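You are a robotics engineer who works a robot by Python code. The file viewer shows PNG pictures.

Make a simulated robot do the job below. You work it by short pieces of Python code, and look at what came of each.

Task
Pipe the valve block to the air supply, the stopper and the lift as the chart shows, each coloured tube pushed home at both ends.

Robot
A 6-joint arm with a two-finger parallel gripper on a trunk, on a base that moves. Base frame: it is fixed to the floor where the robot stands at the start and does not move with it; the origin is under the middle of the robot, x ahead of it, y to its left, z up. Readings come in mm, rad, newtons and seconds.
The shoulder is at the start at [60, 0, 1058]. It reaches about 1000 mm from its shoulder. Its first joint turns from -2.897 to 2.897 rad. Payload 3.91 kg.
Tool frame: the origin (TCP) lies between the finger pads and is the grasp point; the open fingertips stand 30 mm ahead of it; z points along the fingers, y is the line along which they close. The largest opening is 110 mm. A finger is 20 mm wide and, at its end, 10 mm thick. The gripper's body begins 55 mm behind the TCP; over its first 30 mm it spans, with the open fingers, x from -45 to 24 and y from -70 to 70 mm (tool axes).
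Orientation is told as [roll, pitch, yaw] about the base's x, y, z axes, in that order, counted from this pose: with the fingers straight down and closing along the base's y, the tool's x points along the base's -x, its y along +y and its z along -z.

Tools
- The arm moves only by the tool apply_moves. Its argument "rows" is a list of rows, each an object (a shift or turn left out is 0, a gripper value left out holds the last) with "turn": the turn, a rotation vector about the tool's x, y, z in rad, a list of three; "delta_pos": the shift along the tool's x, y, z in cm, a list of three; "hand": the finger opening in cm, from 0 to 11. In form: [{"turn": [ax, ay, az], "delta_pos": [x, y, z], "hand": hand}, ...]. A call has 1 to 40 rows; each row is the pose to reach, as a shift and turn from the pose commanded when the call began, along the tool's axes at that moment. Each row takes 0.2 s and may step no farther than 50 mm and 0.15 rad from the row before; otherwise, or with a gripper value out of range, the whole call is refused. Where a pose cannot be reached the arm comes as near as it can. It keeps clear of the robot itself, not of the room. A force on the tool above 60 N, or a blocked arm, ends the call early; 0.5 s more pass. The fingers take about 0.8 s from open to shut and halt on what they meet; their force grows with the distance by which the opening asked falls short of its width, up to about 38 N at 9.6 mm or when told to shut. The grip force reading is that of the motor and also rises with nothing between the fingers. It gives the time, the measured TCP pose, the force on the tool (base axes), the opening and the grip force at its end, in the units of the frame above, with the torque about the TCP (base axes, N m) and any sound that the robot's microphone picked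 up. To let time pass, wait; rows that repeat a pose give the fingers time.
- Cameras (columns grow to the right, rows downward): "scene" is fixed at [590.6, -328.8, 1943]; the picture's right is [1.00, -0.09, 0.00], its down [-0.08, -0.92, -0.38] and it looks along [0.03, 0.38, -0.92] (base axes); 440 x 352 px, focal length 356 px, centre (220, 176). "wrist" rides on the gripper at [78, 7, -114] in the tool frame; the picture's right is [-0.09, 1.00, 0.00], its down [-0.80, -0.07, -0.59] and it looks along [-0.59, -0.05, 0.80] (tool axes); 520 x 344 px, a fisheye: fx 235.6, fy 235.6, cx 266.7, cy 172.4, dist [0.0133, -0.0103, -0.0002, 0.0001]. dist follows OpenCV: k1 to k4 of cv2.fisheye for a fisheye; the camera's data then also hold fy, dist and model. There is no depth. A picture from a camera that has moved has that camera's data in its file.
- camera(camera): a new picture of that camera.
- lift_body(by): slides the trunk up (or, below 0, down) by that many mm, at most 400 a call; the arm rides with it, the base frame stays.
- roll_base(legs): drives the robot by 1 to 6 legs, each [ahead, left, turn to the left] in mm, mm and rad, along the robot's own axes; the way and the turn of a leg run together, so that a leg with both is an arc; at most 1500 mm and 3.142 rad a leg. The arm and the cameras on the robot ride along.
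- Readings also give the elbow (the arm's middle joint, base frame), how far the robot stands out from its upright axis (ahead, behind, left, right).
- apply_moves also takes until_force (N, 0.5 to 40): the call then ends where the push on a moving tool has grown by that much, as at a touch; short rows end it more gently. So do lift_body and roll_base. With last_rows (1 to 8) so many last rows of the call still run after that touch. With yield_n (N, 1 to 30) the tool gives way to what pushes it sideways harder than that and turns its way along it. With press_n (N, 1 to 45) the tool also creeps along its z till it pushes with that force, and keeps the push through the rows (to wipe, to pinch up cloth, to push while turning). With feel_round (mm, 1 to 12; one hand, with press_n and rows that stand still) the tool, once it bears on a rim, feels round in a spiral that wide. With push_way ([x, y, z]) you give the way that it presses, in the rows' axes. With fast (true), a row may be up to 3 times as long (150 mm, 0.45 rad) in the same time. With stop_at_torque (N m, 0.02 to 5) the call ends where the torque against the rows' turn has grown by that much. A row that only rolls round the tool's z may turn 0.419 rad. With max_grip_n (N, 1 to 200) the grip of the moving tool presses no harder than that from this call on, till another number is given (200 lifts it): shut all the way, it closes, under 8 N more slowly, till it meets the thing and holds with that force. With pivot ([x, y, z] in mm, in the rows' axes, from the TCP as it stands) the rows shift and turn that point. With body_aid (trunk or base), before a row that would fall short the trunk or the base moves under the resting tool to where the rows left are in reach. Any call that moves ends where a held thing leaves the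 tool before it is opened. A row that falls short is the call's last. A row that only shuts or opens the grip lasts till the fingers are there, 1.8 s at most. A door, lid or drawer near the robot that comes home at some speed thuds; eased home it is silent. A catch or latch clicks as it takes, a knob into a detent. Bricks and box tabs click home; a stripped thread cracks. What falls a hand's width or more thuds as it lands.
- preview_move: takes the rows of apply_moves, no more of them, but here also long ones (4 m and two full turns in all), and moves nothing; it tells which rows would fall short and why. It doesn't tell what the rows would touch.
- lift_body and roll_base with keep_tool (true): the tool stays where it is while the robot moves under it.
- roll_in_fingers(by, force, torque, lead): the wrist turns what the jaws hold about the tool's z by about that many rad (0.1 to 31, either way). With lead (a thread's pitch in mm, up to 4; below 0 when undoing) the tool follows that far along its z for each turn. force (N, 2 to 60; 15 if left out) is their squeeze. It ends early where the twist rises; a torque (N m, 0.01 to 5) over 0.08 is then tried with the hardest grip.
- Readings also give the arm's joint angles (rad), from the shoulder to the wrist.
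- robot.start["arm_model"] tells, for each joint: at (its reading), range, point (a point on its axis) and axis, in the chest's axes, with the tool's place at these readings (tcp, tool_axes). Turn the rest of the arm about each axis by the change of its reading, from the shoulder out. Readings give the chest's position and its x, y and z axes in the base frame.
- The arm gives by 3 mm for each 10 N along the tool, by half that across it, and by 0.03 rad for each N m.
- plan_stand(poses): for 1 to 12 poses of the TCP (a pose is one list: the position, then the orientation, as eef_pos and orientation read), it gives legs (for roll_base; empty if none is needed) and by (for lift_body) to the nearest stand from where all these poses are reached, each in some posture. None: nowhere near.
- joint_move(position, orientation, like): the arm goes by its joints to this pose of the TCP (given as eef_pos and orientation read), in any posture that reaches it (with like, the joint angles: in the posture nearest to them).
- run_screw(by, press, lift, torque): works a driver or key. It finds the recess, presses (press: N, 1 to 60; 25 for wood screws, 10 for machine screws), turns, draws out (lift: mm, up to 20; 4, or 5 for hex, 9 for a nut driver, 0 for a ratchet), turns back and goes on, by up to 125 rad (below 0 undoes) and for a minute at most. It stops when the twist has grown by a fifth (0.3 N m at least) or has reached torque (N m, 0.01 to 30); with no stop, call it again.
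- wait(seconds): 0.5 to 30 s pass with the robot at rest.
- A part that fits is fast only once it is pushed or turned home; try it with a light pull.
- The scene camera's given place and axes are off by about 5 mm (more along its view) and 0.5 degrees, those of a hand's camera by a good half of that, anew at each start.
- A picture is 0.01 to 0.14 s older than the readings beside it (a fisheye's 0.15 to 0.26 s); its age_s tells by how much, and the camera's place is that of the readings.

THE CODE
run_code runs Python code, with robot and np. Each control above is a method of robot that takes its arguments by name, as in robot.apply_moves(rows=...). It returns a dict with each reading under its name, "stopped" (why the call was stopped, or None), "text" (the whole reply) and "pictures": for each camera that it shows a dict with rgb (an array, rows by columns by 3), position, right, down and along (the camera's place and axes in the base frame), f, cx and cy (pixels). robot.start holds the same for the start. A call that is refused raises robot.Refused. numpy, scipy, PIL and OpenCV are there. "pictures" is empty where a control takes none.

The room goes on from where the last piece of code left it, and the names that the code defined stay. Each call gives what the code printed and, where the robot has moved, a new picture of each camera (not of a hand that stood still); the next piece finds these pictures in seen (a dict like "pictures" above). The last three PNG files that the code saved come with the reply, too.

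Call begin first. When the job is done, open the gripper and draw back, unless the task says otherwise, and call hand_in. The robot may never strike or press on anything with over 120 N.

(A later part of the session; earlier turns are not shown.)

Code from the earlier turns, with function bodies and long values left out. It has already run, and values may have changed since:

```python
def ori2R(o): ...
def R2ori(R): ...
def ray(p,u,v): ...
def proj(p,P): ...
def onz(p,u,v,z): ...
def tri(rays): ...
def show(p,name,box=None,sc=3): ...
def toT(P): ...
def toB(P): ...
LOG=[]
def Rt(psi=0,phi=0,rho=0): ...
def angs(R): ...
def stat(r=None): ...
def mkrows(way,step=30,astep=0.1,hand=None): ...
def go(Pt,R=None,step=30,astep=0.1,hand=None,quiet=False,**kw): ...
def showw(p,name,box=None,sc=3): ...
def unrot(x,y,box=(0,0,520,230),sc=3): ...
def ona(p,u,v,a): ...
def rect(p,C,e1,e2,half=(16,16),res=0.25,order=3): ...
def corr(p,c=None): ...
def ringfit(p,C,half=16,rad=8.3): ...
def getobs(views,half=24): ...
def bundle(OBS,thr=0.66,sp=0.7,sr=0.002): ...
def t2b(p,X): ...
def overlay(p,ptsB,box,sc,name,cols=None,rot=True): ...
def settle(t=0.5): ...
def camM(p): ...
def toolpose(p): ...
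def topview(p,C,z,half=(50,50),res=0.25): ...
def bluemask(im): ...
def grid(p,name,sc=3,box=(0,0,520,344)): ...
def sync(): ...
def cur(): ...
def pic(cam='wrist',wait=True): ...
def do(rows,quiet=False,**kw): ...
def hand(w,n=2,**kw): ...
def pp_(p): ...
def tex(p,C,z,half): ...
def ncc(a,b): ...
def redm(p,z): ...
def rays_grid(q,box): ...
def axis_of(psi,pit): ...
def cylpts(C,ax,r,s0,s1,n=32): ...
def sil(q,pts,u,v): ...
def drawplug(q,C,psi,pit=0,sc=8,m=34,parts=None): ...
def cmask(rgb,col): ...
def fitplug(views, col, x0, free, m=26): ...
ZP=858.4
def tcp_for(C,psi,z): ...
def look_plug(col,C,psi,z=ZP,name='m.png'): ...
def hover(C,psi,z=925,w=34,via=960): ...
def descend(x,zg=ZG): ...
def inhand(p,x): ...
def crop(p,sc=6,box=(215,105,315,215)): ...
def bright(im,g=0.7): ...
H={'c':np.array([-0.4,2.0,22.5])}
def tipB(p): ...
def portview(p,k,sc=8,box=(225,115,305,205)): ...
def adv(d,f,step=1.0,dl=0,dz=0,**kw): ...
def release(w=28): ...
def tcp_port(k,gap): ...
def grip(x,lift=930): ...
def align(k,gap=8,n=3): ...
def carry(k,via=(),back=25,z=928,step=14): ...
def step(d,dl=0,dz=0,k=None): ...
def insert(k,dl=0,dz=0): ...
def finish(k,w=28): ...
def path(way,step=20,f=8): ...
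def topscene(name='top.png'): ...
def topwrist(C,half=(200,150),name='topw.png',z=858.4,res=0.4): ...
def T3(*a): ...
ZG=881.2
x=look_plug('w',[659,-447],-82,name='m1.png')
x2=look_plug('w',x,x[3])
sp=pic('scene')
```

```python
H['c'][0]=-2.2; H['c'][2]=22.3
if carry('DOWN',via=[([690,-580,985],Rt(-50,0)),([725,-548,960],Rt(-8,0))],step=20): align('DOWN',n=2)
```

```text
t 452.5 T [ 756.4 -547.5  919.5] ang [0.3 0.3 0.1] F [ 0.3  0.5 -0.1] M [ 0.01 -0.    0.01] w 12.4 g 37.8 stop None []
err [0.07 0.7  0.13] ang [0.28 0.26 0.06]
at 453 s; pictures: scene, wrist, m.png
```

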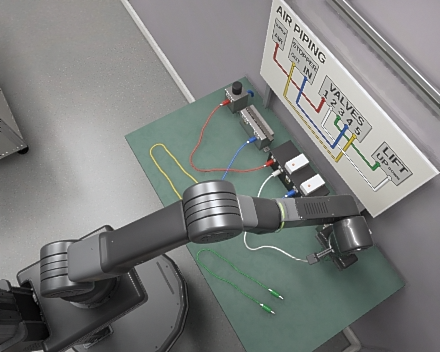

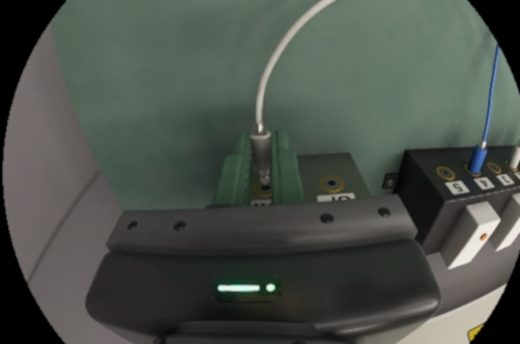

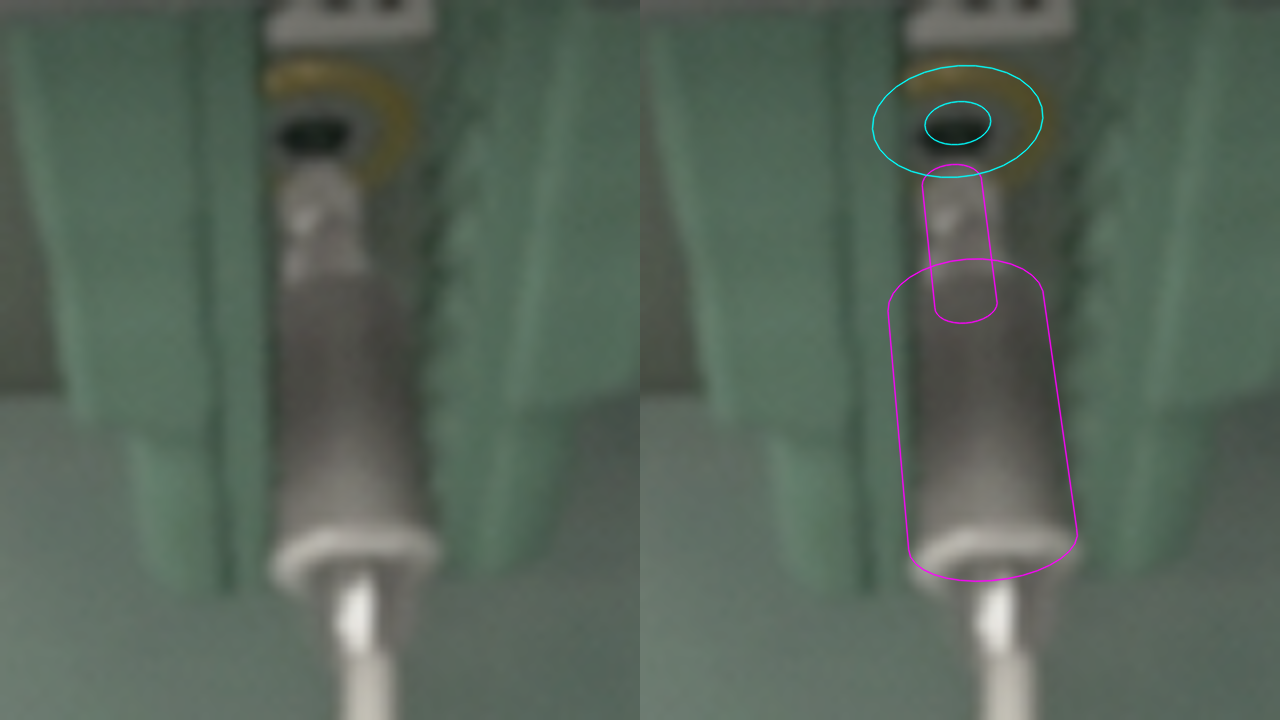

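```python
if insert('DOWN',0.3,-0.8): finish('DOWN',26)
```

```text
cmd [ 0.5  0.3 -0.8] tip [0.2 0.1 0.1] F [-0.9  0.3 -0.2] M [-0.01  0.04  0.03] [ 0.3 -0.1 -0.3] 
cmd [ 2.   0.3 -0.8] tip [1.9 0.7 0.5] F [-0.7  1.  -1.2] M [ 0.03 -0.    0.03] [ 0.3 -0.1 -0.3] 
cmd [ 3.5  0.3 -0.8] tip [ 3.6 -0.1 -0.7] F [-0.7 -1.3 -2.1] M [ 0.    0.12 -0.02] [ 0.2 -0.2 -0.4] 
cmd [ 5.   0.3 -1.3] tip [ 4.2  1.5 -0.3] F [-2.  -1.1 -2.7] M [-0.01  0.12 -0.01] [ 0.3 -0.3 -0.4] 
cmd [ 6.5  0.3 -1.9] tip [ 5.5  0.7 -0.1] F [-3.1  1.2 -1.5] M [-0.01  0.08 -0.05] [ 0.2 -0.2 -0.4] 
cmd [ 8.   0.3 -1.9] tip [ 7.4 -0.  -0.2] F [-3.8 -1.8 -0.9] M [-0.05  0.07 -0.01] [ 0.2 -0.2 -0.5] 
cmd [ 9.5  0.  -1.9] tip [ 8.3  0.6 -0.3] F [-4.1 -1.4  0.7] M [-0.03  0.06  0.  ] [ 0.2 -0.3 -0.5] 
cmd [11.   0.  -1.9] tip [ 9.2  0.8 -0.9] F [-7.5 -0.6  0.2] M [-0.    0.13  0.  ] [ 0.3 -0.4 -0.3] 
cmd [12.5  0.  -1.9] tip [ 9.5  0.5 -0.2] F [-8.4 -0.5  0.9] M [0.   0.17 0.03] [ 0.3 -0.4 -0.3] 
cmd [14.   0.  -1.9] tip [11.1  0.9 -0.2] F [-11.4  -0.    1. ] M [-0.    0.25 -0.01] [ 0.2 -0.6 -0.3] 
cmd [15.5  0.  -1.9] tip [12.8  0.7 -0.9] F [-8.9  0.1  1.2] M [0.02 0.18 0.02] [ 0.3 -0.6 -0.3] 
cmd [17.   0.  -1.9] tip [15.3  0.5 -1.1] F [-8.3 -0.1  0.4] M [ 0.01  0.22 -0.02] [ 0.3 -0.6 -0.3] ['heard: snap']
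cmd [18.5  0.  -1.9] tip [15.6  1.6 -0.5] F [-12.8   0.3   0.2] M [0.   0.3  0.01] [ 0.3 -0.8 -0.2] 
cmd [20.   0.  -1.9] tip [14.   0.7  0. ] F [-15.3   1.1   0.7] M [0.02 0.39 0.01] [ 0.3 -1.  -0.4] 
cmd [21.5  0.  -1.9] tip [14.   0.7  0.1] F [-18.7   0.1   3. ] M [ 0.    0.44 -0.03] [ 0.3 -1.1 -0.4] 
snap True
cmd [14.8  0.  -2.4] tip [15.1  0.  -0.5] F [-2.7 -0.6  1.5] M [-0.02  0.16 -0.04] [ 0.3 -0.3 -0.4] 
cmd [13.6  0.  -2.4] tip [14.5  0.4 -0.2] F [ 2.3 -0.6  2.2] M [ 0.01 -0.05 -0.01] [ 0.3  0.1 -0.4] 
cmd [12.4  0.  -2.4] tip [14.1  0.7 -1. ] F [ 6.9 -1.1  0.7] M [-0.02 -0.19 -0.03] [ 0.3  0.3 -0.3] 
pull test held True
cmd [18.4  0.  -2.4] tip [15.8  0.5  0.4] F [-6.3 -0.7  1.8] M [-0.07  0.13 -0.03] [ 0.2 -0.4 -0.3] 
cmd [16.3  0.  -2.4] tip [14.9  0.7 -0.7] F [-3.7  0.4  2.4] M [ 0.02  0.04 -0.01] [ 0.3 -0.4 -0.4] 
t 478.1 T [ 777.3 -548.7  960. ] ang [ 0.2 -0.2 -0.2] F [-0.2  0.2  1.4] M [ 0.01 -0.02 -0.01] w 26.2 g 0.0 stop None []
at 479 s; pictures: scene, wrist, m.png, m1.png
```

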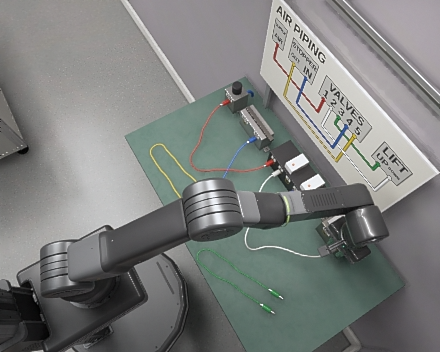

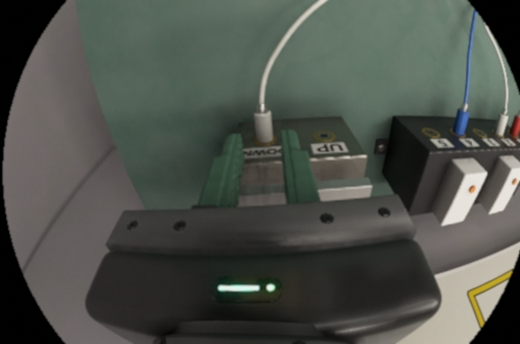

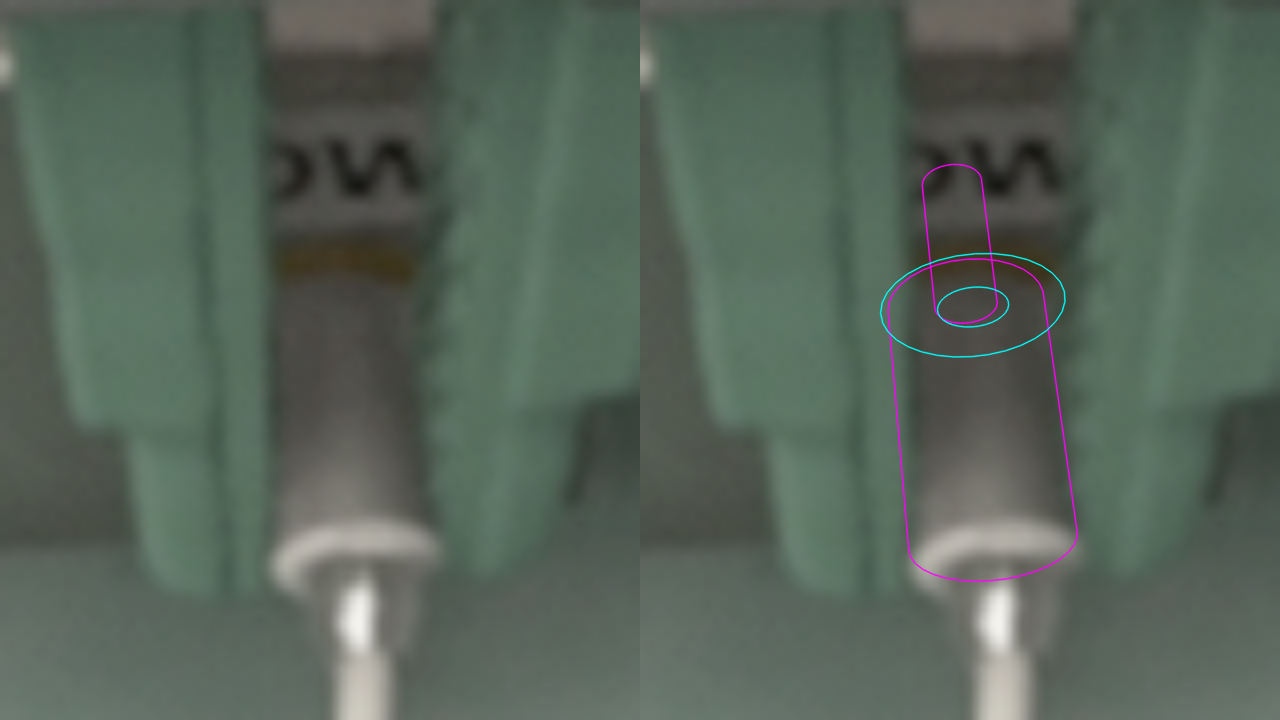

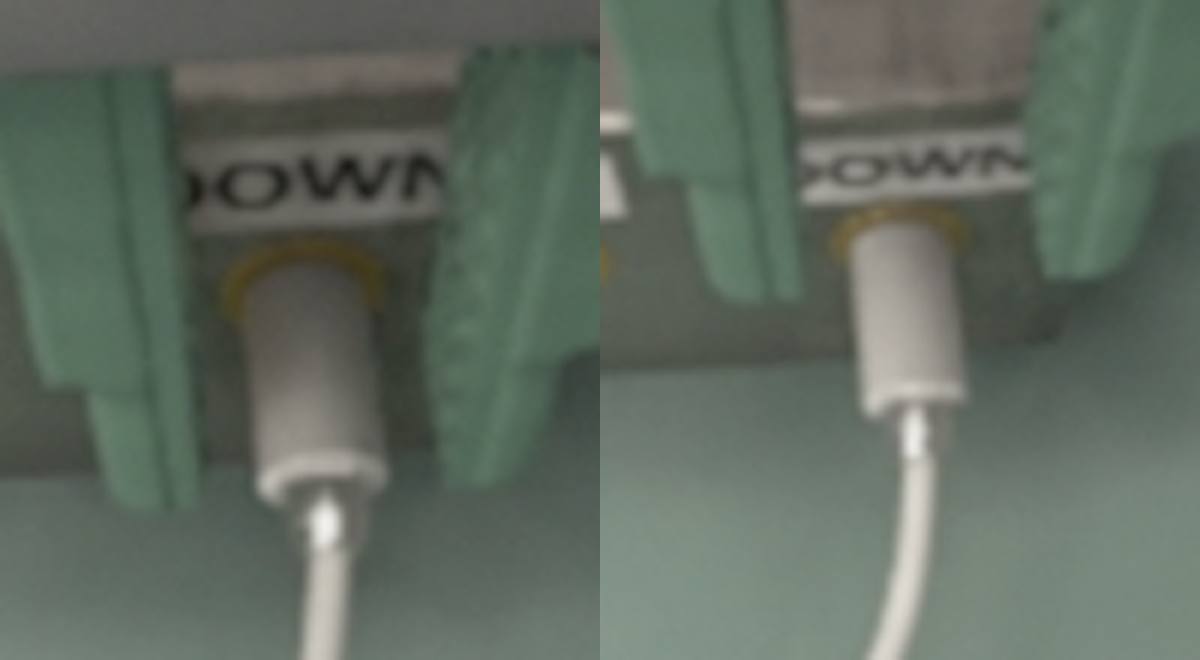

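```python
go([740,-550,990],None,step=30,quiet=True)
hover([577,-565,ZP],-64,w=32,via=980)
x=look_plug('g',[577,-565],-64,name='m1.png')
```

```text
t 482.2 T [ 573.1 -564.7  923. ] ang [-64.2   0.1   0.2] F [-0.1  0.4  0. ] M [0.01 0.   0.  ] w 32.5 g 0.2 stop None []
plug [ 576.506 -562.612  858.4    -63.168]
at 483 s; pictures: scene, wrist, m1.png
```

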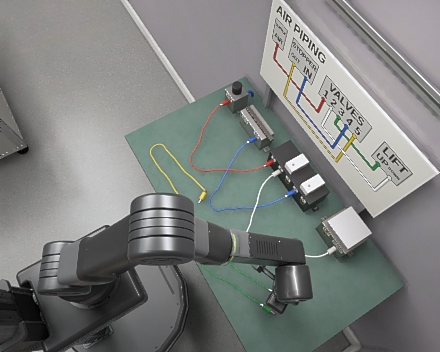

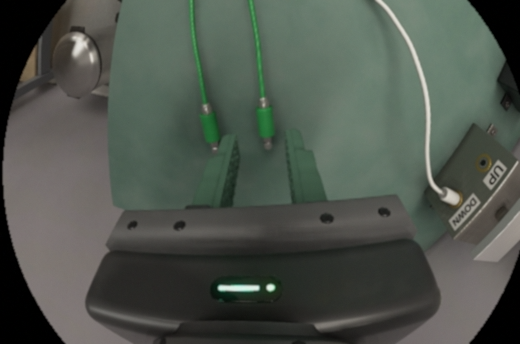

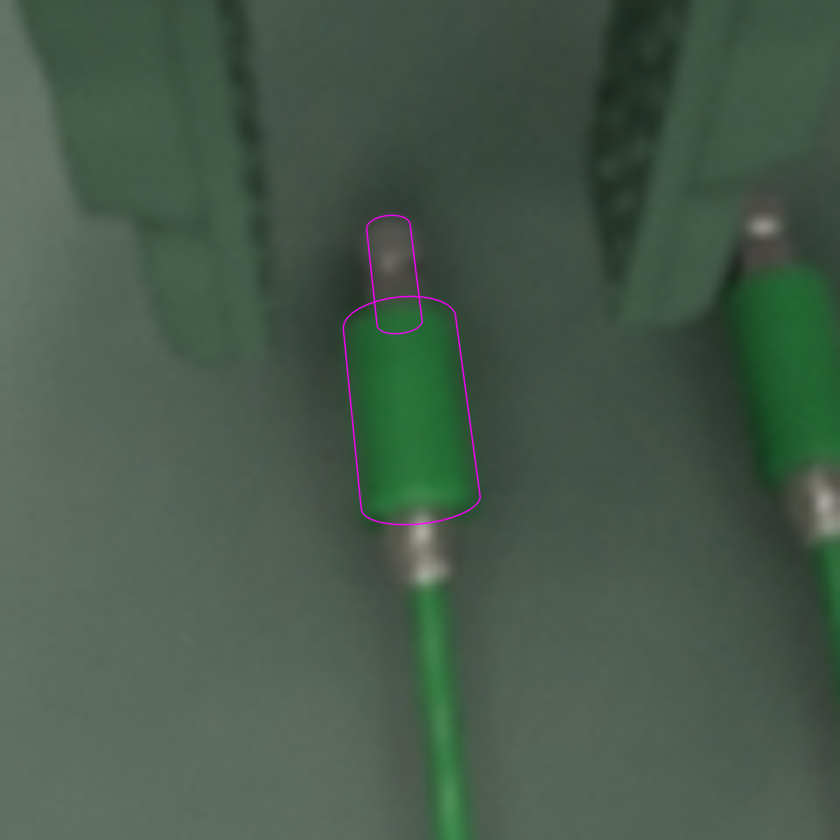

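```python
descend(x,ZG); x=look_plug('g',x,x[3],name='m2.png'); c,ax=inhand(LOG[-1],x); print(c,ax)
if abs(c[1]-2)<2.5 and abs(c[0]+1)<2.5:
    grip(x,lift=950)
    if carry('3',via=[([670,-510,980],Rt(-45,0)),([720,-400,985],Rt(-15,0)),([738,-302,965],Rt(0,0))],step=20,back=14): align('3',n=2)
```

```text
t 486.5 T [ 574.4 -564.6  881.8] ang [-63.1  -0.2  -0.1] F [ 0.7 -0.7 -0.2] M [ 0.02  0.02 -0.01] w 32.5 g 0.0 stop None []
plug [ 576.541 -561.837  858.4    -63.98 ]
[ 0.05   2.384 22.289] [-1.    -0.014 -0.006]
t 488.4 T [ 574.2 -564.8  881.8] ang [-63.1   0.2   0.3] F [ 0.1 -0.7  0.2] M [-0.   -0.01  0.01] w 12.2 g 37.9 stop None []
in hand [ 0.05   2.    22.273]
t 490.7 T [ 576.9 -564.3  950.2] ang [-63.1   0.2   0.3] F [-0.   0.1 -0.4] M [0.01 0.04 0.  ] w 12.2 g 38.2 stop None []
t 509.2 T [ 758.5 -300.7  918.7] ang [ 0.1 -0.5 -0.1] F [0.3 0.9 0. ] M [-0.   -0.01 -0.01] w 12.2 g 38.1 stop None []
err [-0.28  0.75 -0.14] ang [-0.04 -0.35 -0.16]
at 510 s; pictures: scene, wrist, m2.png, m1.png, m.png
```

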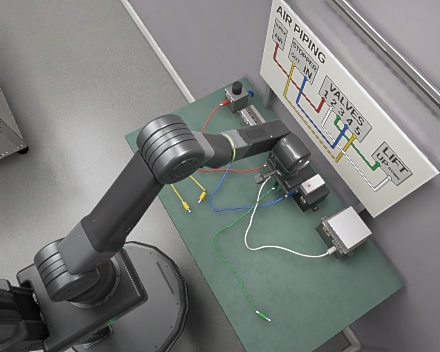

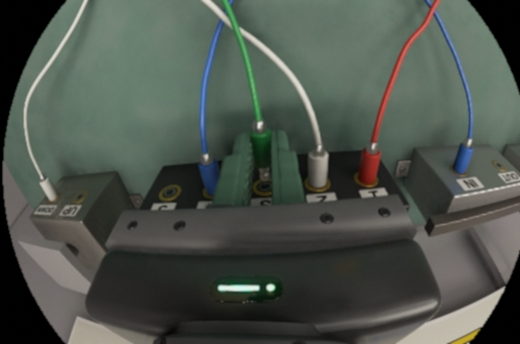

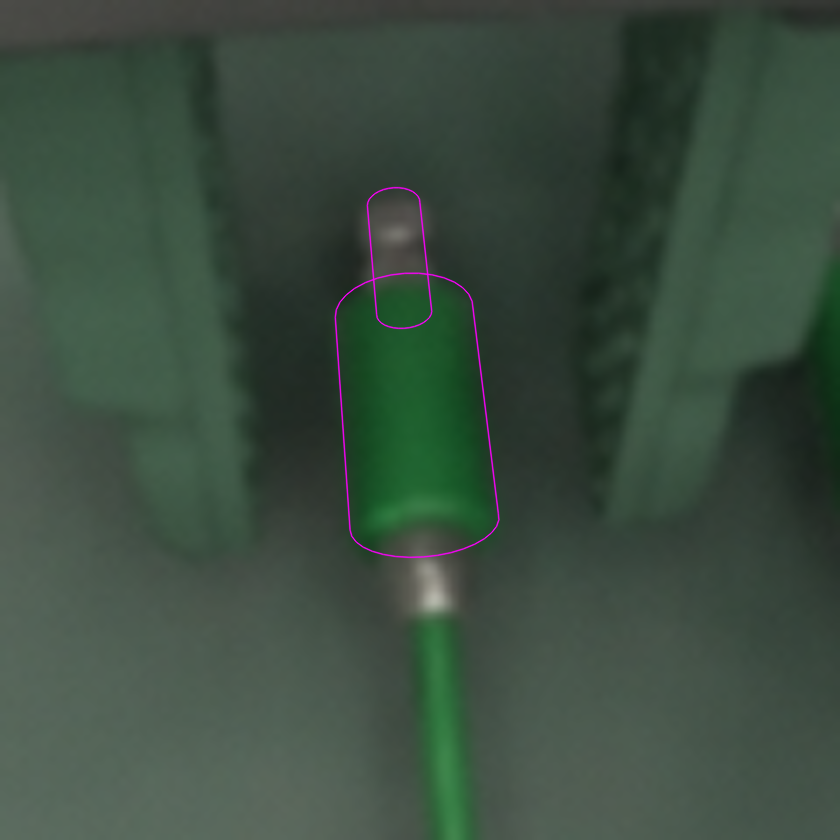

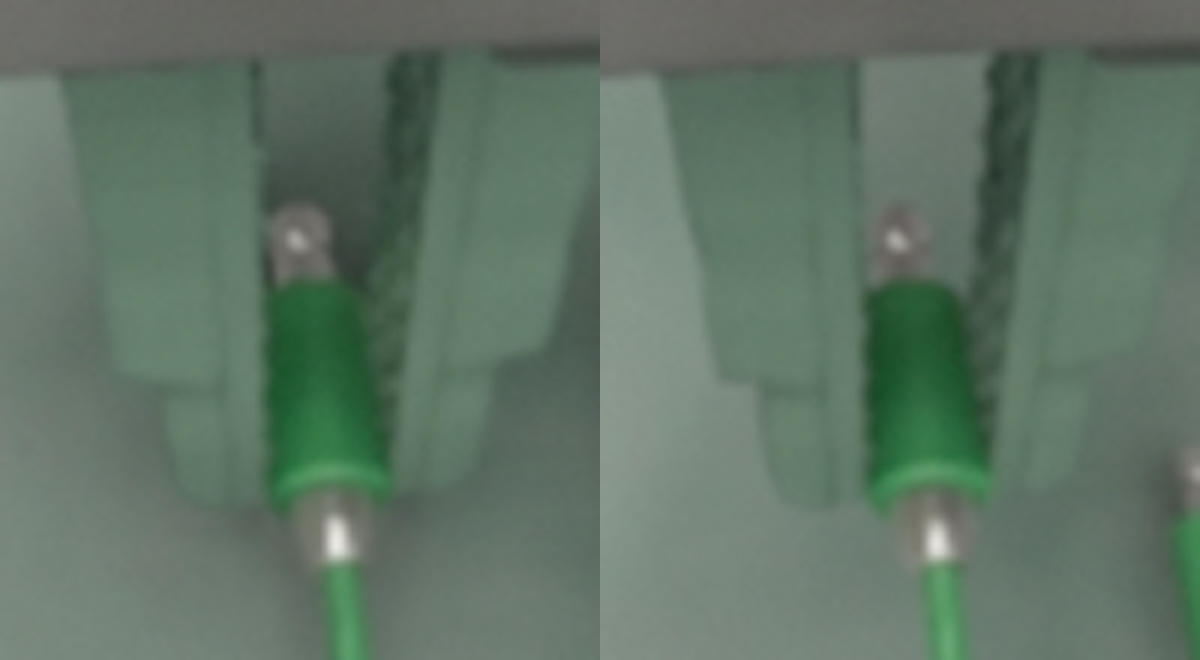

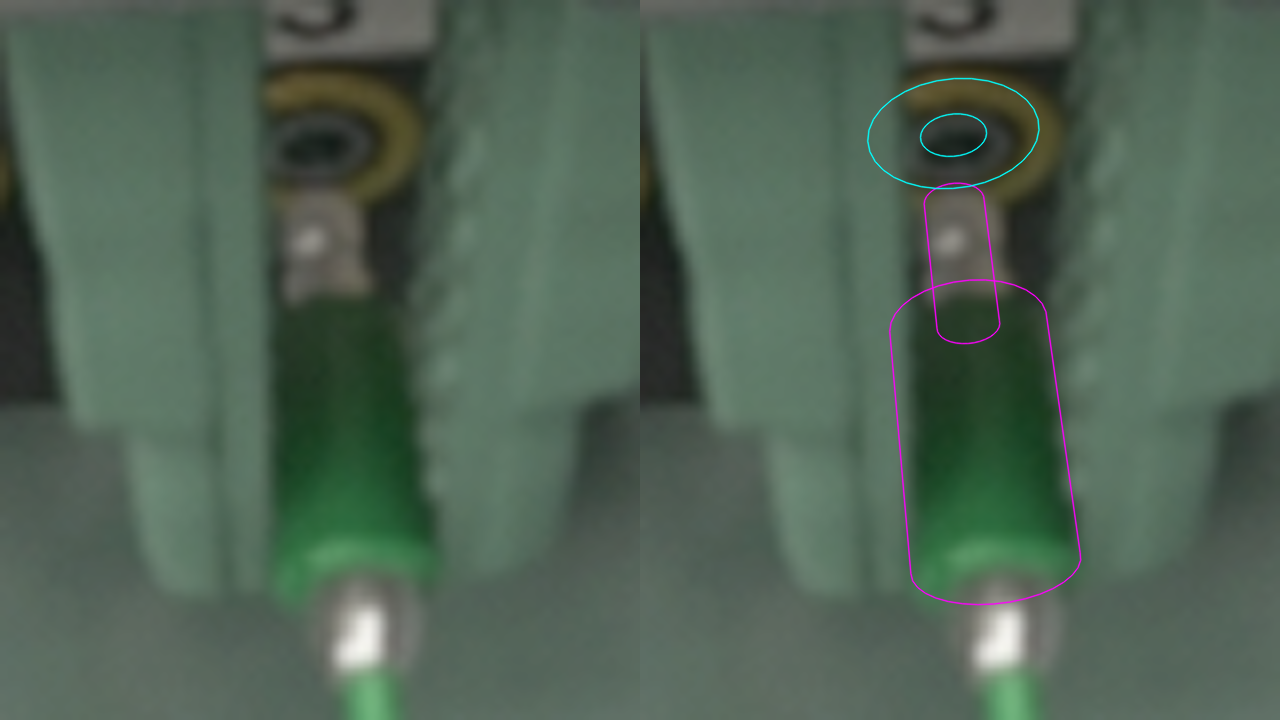

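```python
if insert('3',-0.2,-0.5): finish('3',25)
```

```text
cmd [ 0.5 -0.2 -0.5] tip [1.1 0.1 1. ] F [-1.3  0.7  1.7] M [ 0.01 -0.02  0.02] [ 0.5  0.2 -0. ] 
cmd [ 2.  -0.2 -0.1] tip [2.3 0.3 2. ] F [-3.2  1.6  0.4] M [0.01 0.07 0.03] [0.6 0.1 0.1] 
cmd [ 3.5  0.  -0.1] tip [4.3 0.6 2.1] F [-3.7  1.   0.3] M [0.03 0.12 0.03] [ 0.5 -0.   0.1] 
cmd [ 5.   0.  -0.1] tip [6.3 0.8 0.7] F [-2.2  0.4 -0.7] M [0.06 0.08 0.03] [ 0.4 -0.   0.1] 
cmd [ 6.5  0.  -0.1] tip [7.3 0.4 2.1] F [-3.5  2.   0.1] M [0.03 0.09 0.01] [ 0.5 -0.   0.1] 
cmd [ 8.   0.3 -0.1] tip [7.6 1.2 1.8] F [-7.   0.9  1.4] M [0.02 0.13 0.03] [ 0.4 -0.1  0.1] 
cmd [ 9.5  0.3 -0.1] tip [6.3 1.  0.4] F [-9.5  1.4  1.5] M [0.02 0.18 0.03] [ 0.6 -0.3  0.1] 
cmd [11.   0.3 -0.1] tip [8.5 0.1 1.7] F [-11.6   0.1   1. ] M [ 0.01  0.2  -0.02] [ 0.4 -0.4  0. ] 
cmd [12.5  0.3 -0.1] tip [8.8 0.2 1.6] F [-12.4   0.    4.8] M [-0.02  0.18  0.01] [ 0.4 -0.4 -0. ] 
cmd [14.   0.3  0.9] tip [11.6  0.6  1.3] F [-8.   1.6  0.8] M [0.02 0.18 0.05] [ 0.4 -0.5  0. ] ['heard: snap']
cmd [15.5  0.6  0.9] tip [13.7  0.1  2. ] F [-9.9 -0.3  1.8] M [0.   0.19 0.02] [ 0.4 -0.3 -0. ] 
cmd [17.   0.6  1.3] tip [13.1 -0.   1.9] F [-12.5   0.3   0.4] M [ 0.01  0.24 -0.01] [ 0.4 -0.6  0.1] 
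cmd [18.5  0.6  1.3] tip [13.1  0.5  1.4] F [-18.8   0.1   0.2] M [0.02 0.3  0.01] [ 0.4 -0.8  0. ] 
snap True
cmd [11.7  0.6  0.8] tip [12.3  0.1  1.6] F [-0.2 -1.9 -0.9] M [-0.04  0.08 -0.04] [ 0.4  0.1 -0. ] 
cmd [10.5  0.6  0.8] tip [12.5  1.1  1.5] F [ 3.5 -1.2 -2.2] M [-0.03 -0.01 -0.01] [ 0.5  0.2 -0. ] 
cmd [9.3 0.6 0.8] tip [12.3 -0.4  2.3] F [ 7.1 -0.  -2.2] M [-0.03 -0.06 -0.02] [0.4 0.5 0.1] 
pull test held True
cmd [15.4  0.6  0.8] tip [13.3  1.7  1.7] F [-9.3 -1.7  2.2] M [-0.02  0.18 -0.07] [ 0.5 -0.4 -0.1] 
cmd [12.3  0.6  0.8] tip [12.7  1.8  1.1] F [-3.3 -0.3  0.4] M [-0.04  0.04  0.  ] [ 0.4 -0.1  0. ] 
t 533.0 T [ 775.4 -301.8  959.9] ang [ 0.5 -0.1  0.1] F [ 0.1  0.3 -0.2] M [0.   0.03 0.  ] w 25.7 g 0.0 stop None []
at 534 s; pictures: scene, wrist, m.png, m1.png
```

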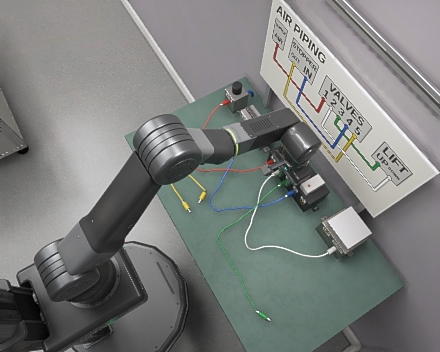

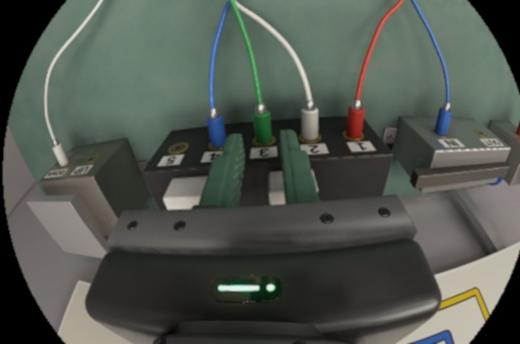

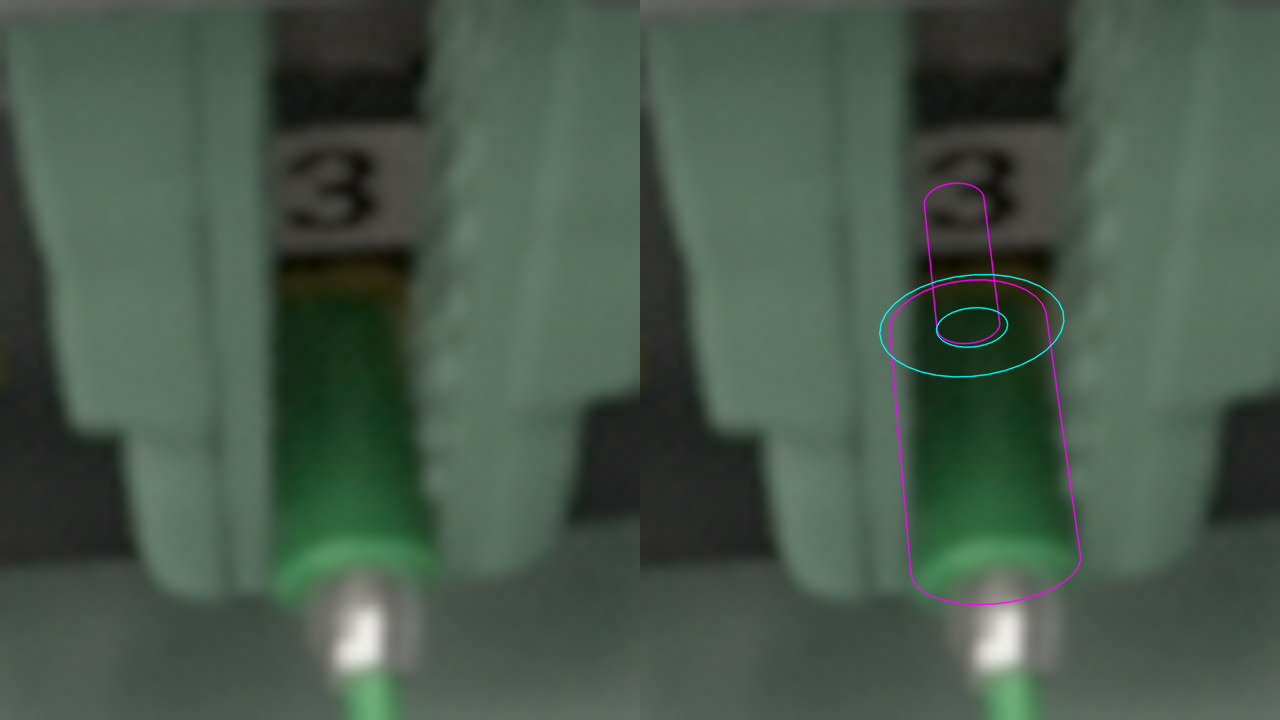

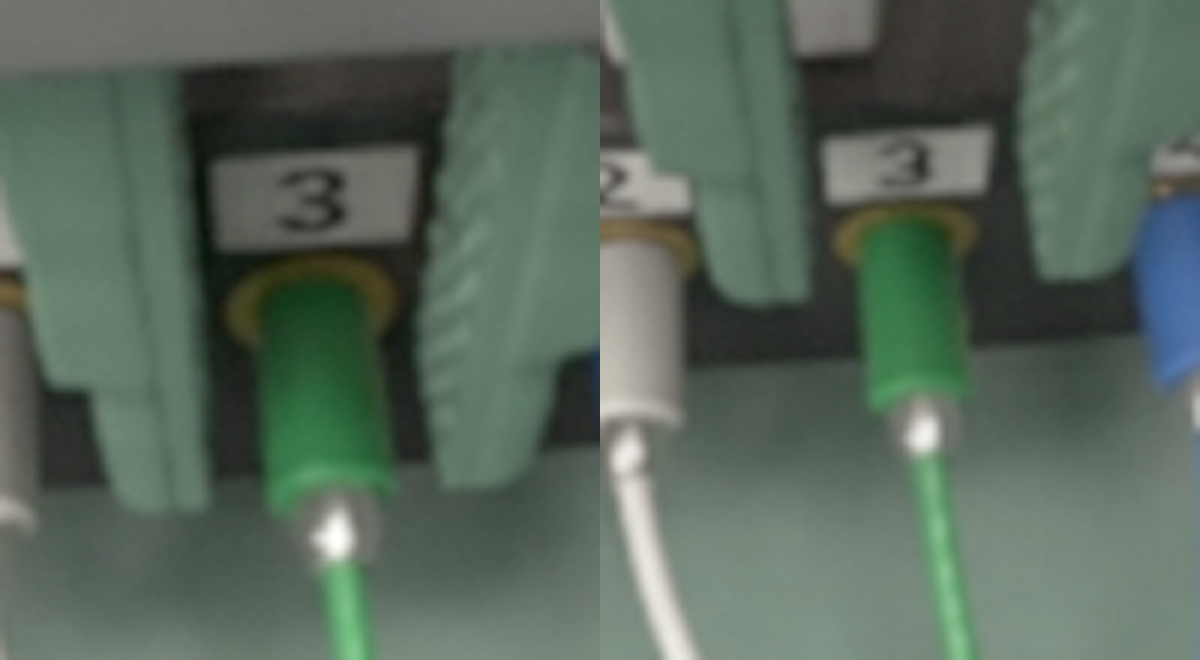

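```python
def from_scene(u,v,col,sp=None):
    sp=sp or seen['scene']; P=toT(onz(sp,u,v,858.4))
    # bias of the scene camera, from plugs measured by the hand camera
    ref=np.array([[707.8,-258,710.7,-262.5],[731.9,-627,742.5,-624.5],[568.1,-564.1,576.5,-562.2],[709.7,21.4,712.5,19.1]])
    w=1/(np.linalg.norm(ref[:,:2]-P[:2],axis=1)+50)**2
    P[:2]+=(w[:,None]*(ref[:,2:]-ref[:,:2])).sum(0)/w.sum(); return P
C=from_scene(263,315.5,'g'); print(C)
go([745,-302,990],None,step=30,quiet=True)
hover(C,-62,w=34,via=980)
x=look_plug('g',C,-62,name='m1.png')
```

```text
[ 512.799 -594.359  858.4  ]
t 538.1 T [ 511.7 -594.4  921.3] ang [-62.   -0.2   0.4] F [-0.1 -0.4 -0.2] M [-0.01  0.04  0.03] w 34.4 g 0.1 stop None []
plug [ 514.052 -593.454  858.4    -63.316]
at 539 s; pictures: scene, wrist, m1.png
```

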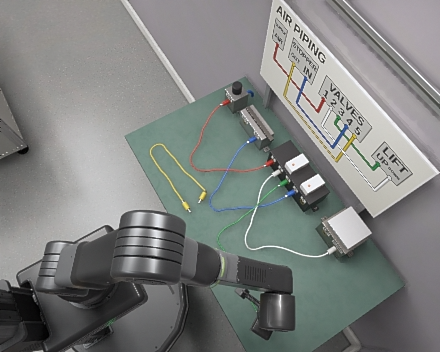

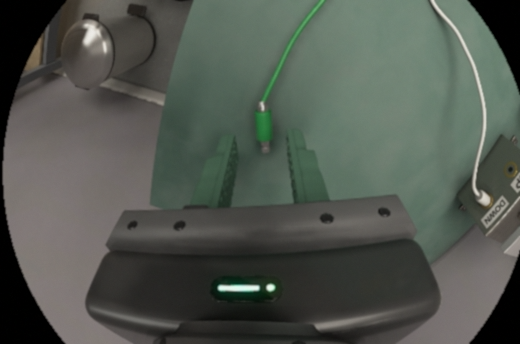

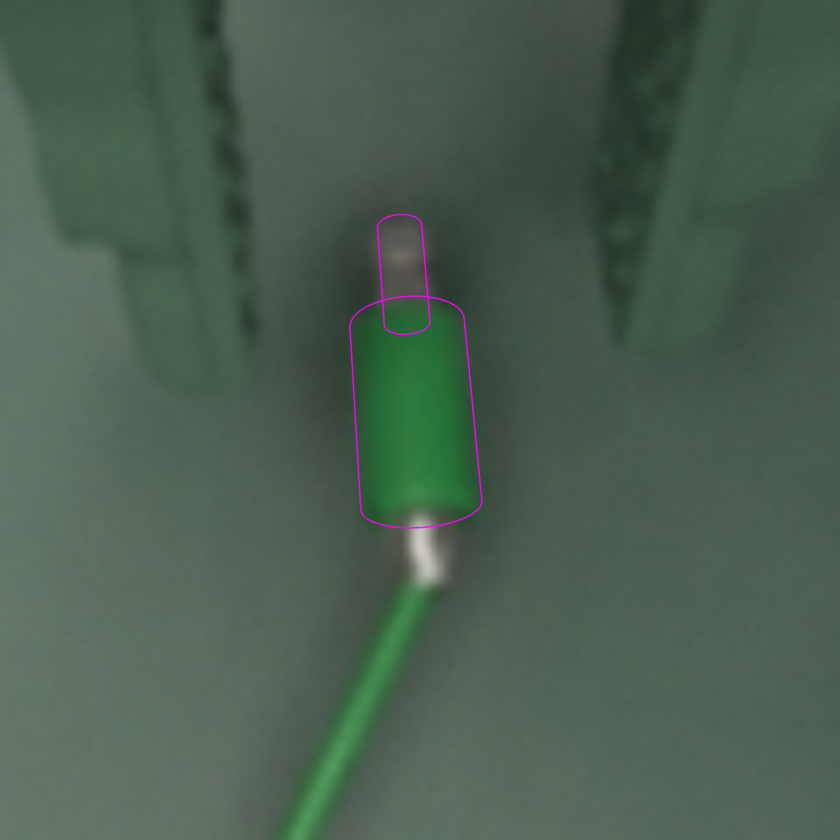

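```python
descend(x,ZG); x=look_plug('g',x,x[3],name='m2.png'); c,ax=inhand(LOG[-1],x); print(c,ax)
if abs(c[1]-2)<2.5 and abs(c[0]+1)<2.5:
    grip(x,lift=950)
    if carry('UP',via=[([640,-560,975],Rt(-40,0)),([738,-497,965],Rt(-5,0))],step=20,back=14): align('UP',n=2)
```

```text
t 542.1 T [ 513.7 -595.5  882.5] ang [-63.5  -0.3  -0.1] F [-0.2 -0.2 -0.3] M [-0.01 -0.    0.03] w 34.4 g 0.1 stop None []
plug [ 514.05  -594.71   858.4    -63.193]
[-0.464  1.402 25.141] [-1.     0.005 -0.005]
t 543.8 T [ 513.6 -595.8  882.6] ang [-63.5  -0.4  -0.3] F [-0.6 -0.1 -0.2] M [ 0.    0.   -0.01] w 12.3 g 38.0 stop None []
in hand [-0.464  2.    25.134]
t 546.2 T [ 514.2 -595.6  950.1] ang [-63.5  -0.4  -0.2] F [ 0.9  0.8 -0.4] M [-0.01  0.02  0.01] w 12.3 g 38.0 stop None []
t 560.1 T [ 757.7 -494.5  921.5] ang [ 0.2  0.3 -0.1] F [ 0.4 -0.3 -0.2] M [-0.    0.01 -0.02] w 12.3 g 38.2 stop None []
err [ 0.21  1.91 -0.36] ang [ 0.13  0.35 -0.2 ]
err [ 0.32  0.44 -0.99] ang [ 0.12 -0.07  0.15]
at 561 s; pictures: scene, wrist, m2.png, m1.png, m.png
```

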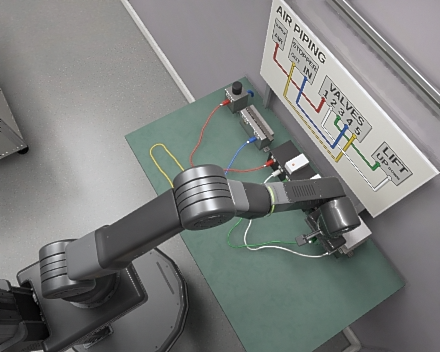

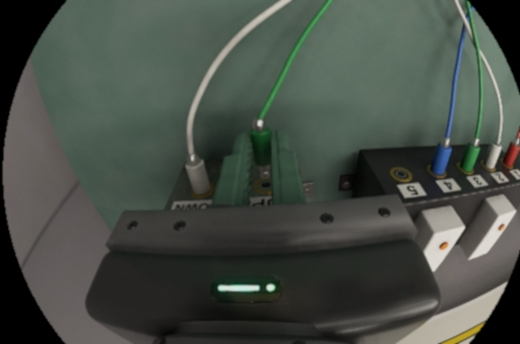

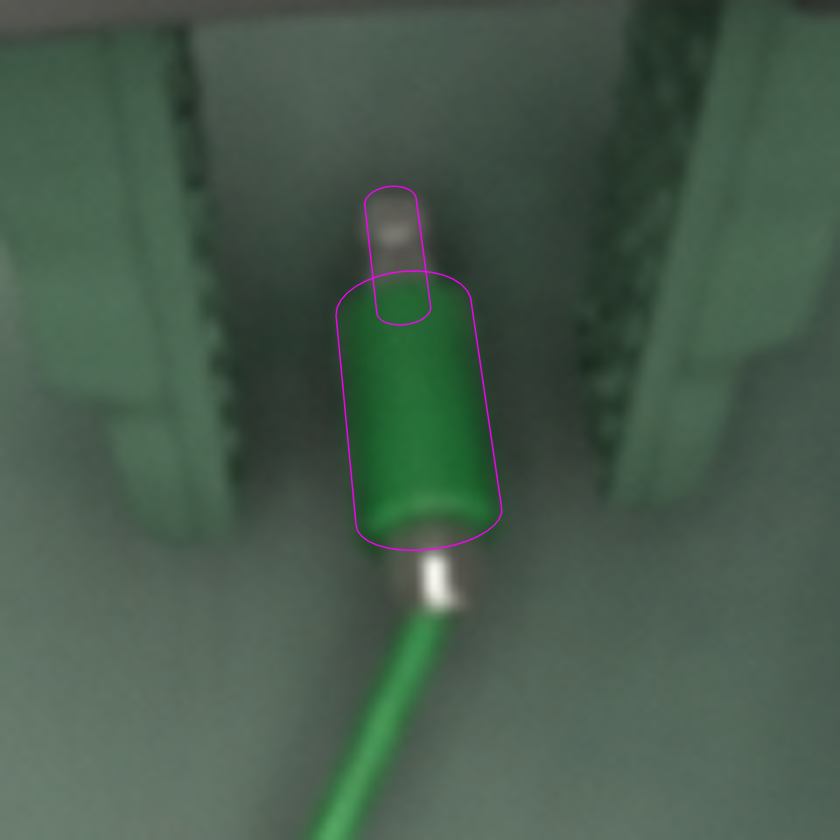

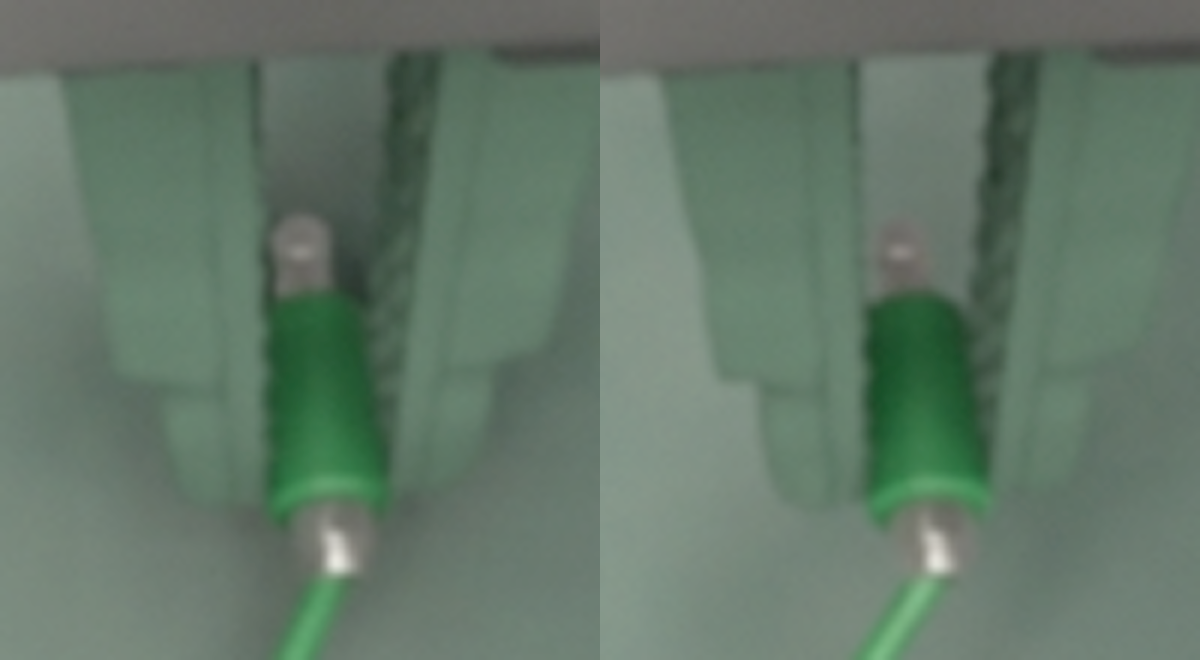

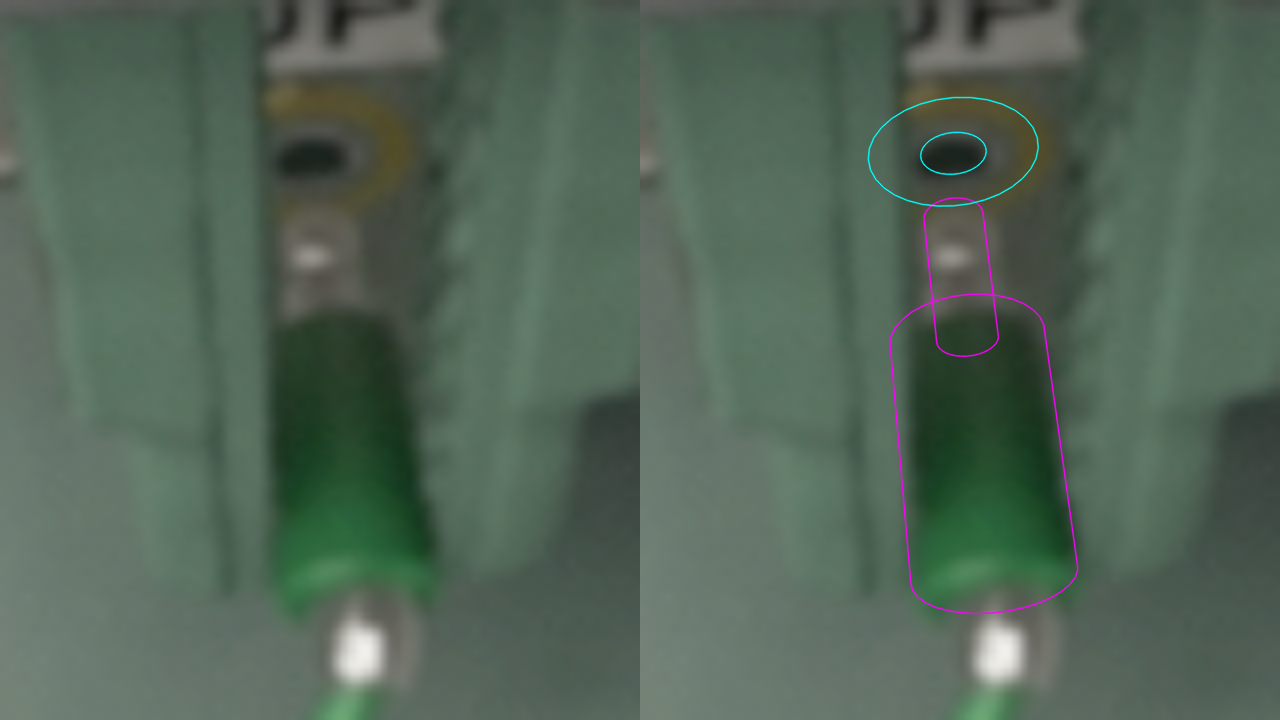

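```python
if insert('UP',0,-1.0): finish('UP',26)
```

```text
cmd [ 0.5  0.  -1. ] tip [ 0.6 -0.7  2.1] F [ 0.7 -0.2 -0.4] M [-0.02 -0.01  0.02] [ 0.1 -0.1  0.1] 
cmd [ 2.  0. -1.] tip [1.7 0.6 0.2] F [-0.2  0.4  0.2] M [0.01 0.   0.02] [ 0.1 -0.1  0.1] 
cmd [ 3.5  0.  -1. ] tip [2.4 1.3 1. ] F [-1.   0.6 -0.6] M [0.01 0.06 0.01] [ 0.3 -0.3  0.2] 
cmd [ 5.  0. -1.] tip [3.6 1.2 0. ] F [-2.7  2.9 -0.9] M [0.04 0.07 0.04] [ 0.3 -0.3  0.2] 
cmd [ 6.5  0.4 -1. ] tip [ 4.3  1.4 -0.3] F [-4.2  1.9 -0.2] M [-0.    0.09  0.04] [ 0.3 -0.4  0.2] 
cmd [ 8.   0.7 -1. ] tip [ 6.9  0.  -0.1] F [-2.9  0.1 -0.2] M [0.   0.08 0.05] [ 0.1 -0.4  0.2] 
cmd [ 9.5  0.7 -1. ] tip [ 8.4  0.2 -0.1] F [-4.6  0.3 -0.3] M [0.03 0.12 0.02] [ 0.1 -0.4  0.2] 
cmd [11.   0.7 -1. ] tip [ 8.7  0.3 -0.1] F [-5.6  1.7 -0.9] M [0.07 0.13 0.08] [ 0.3 -0.5  0. ] 
cmd [12.5  1.  -1. ] tip [9.9 0.3 0.3] F [-9.3  1.4  0.1] M [0.02 0.17 0.05] [ 0.2 -0.6  0.1] 
cmd [14.  1. -1.] tip [10.   0.6  0.9] F [-10.3   1.4   1.8] M [0.04 0.25 0.02] [ 0.3 -0.7  0.1] 
cmd [15.5  1.  -0.6] tip [12.7  0.4  0.3] F [-9.6  0.4  0.5] M [0.04 0.19 0.01] [ 0.1 -0.6 -0. ] 
cmd [17.   1.  -0.6] tip [15.3  0.5 -0.1] F [-8.2  1.2 -2.1] M [-0.    0.22  0.01] [ 0.2 -0.7  0.1] ['heard: snap']
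cmd [18.5  1.  -1.1] tip [15.7  0.6 -0. ] F [-10.4   1.    1. ] M [0.03 0.22 0.02] [ 0.3 -0.7  0.1] 
cmd [20.   1.  -1.1] tip [13.9  0.9 -0.1] F [-14.2   1.4   1.3] M [0.04 0.28 0.05] [ 0.2 -0.9  0.2] 
cmd [21.5  1.  -1.1] tip [14.5  1.5 -0.4] F [-15.9   2.3   1. ] M [0.06 0.3  0.03] [ 0.2 -1.   0.2] 
cmd [23.   1.3 -1.1] tip [16.1  0.9  0.2] F [-19.9   1.4   0.7] M [0.03 0.36 0.05] [ 0.3 -1.1  0.2] 
snap True
cmd [15.8  1.3 -1.6] tip [14.9  1.2  1. ] F [-5.6 -0.2  2.1] M [-0.01  0.13  0.03] [ 0.3 -0.4  0. ] 
cmd [14.6  1.3 -1.6] tip [14.3  1.1 -0.8] F [-1.7 -1.4  2.9] M [-0.04  0.02 -0.03] [ 0.2 -0.2 -0. ] 
cmd [13.4  1.3 -1.6] tip [15.2  0.4  0.1] F [ 2.7 -0.2 -0.8] M [-0.03  0.01 -0.01] [ 0.2 -0.1 -0. ] 
cmd [12.2  1.3 -1.6] tip [14.5 -0.1  0.6] F [ 5.3 -1.1 -1. ] M [-0.05 -0.06 -0.03] [ 0.2  0.2 -0.2] 
pull test held True
cmd [17.7  1.3 -1.6] tip [14.   0.5  0.1] F [-8.2 -1.   2.1] M [-0.    0.13  0.03] [ 0.2 -0.5 -0. ] 
cmd [15.   1.3 -1.6] tip [13.8  1.3 -0. ] F [ 1.  -2.6 -0.3] M [-0.04  0.02 -0.03] [ 0.2 -0.1 -0.1] 
t 588.3 T [ 778.9 -495.4  959.9] ang [ 0.2 -0.2  0.1] F [ 0.5 -0.4 -0.2] M [-0.03  0.05  0.01] w 26.7 g 0.0 stop None []
at 589 s; pictures: scene, wrist, m.png, m1.png
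```

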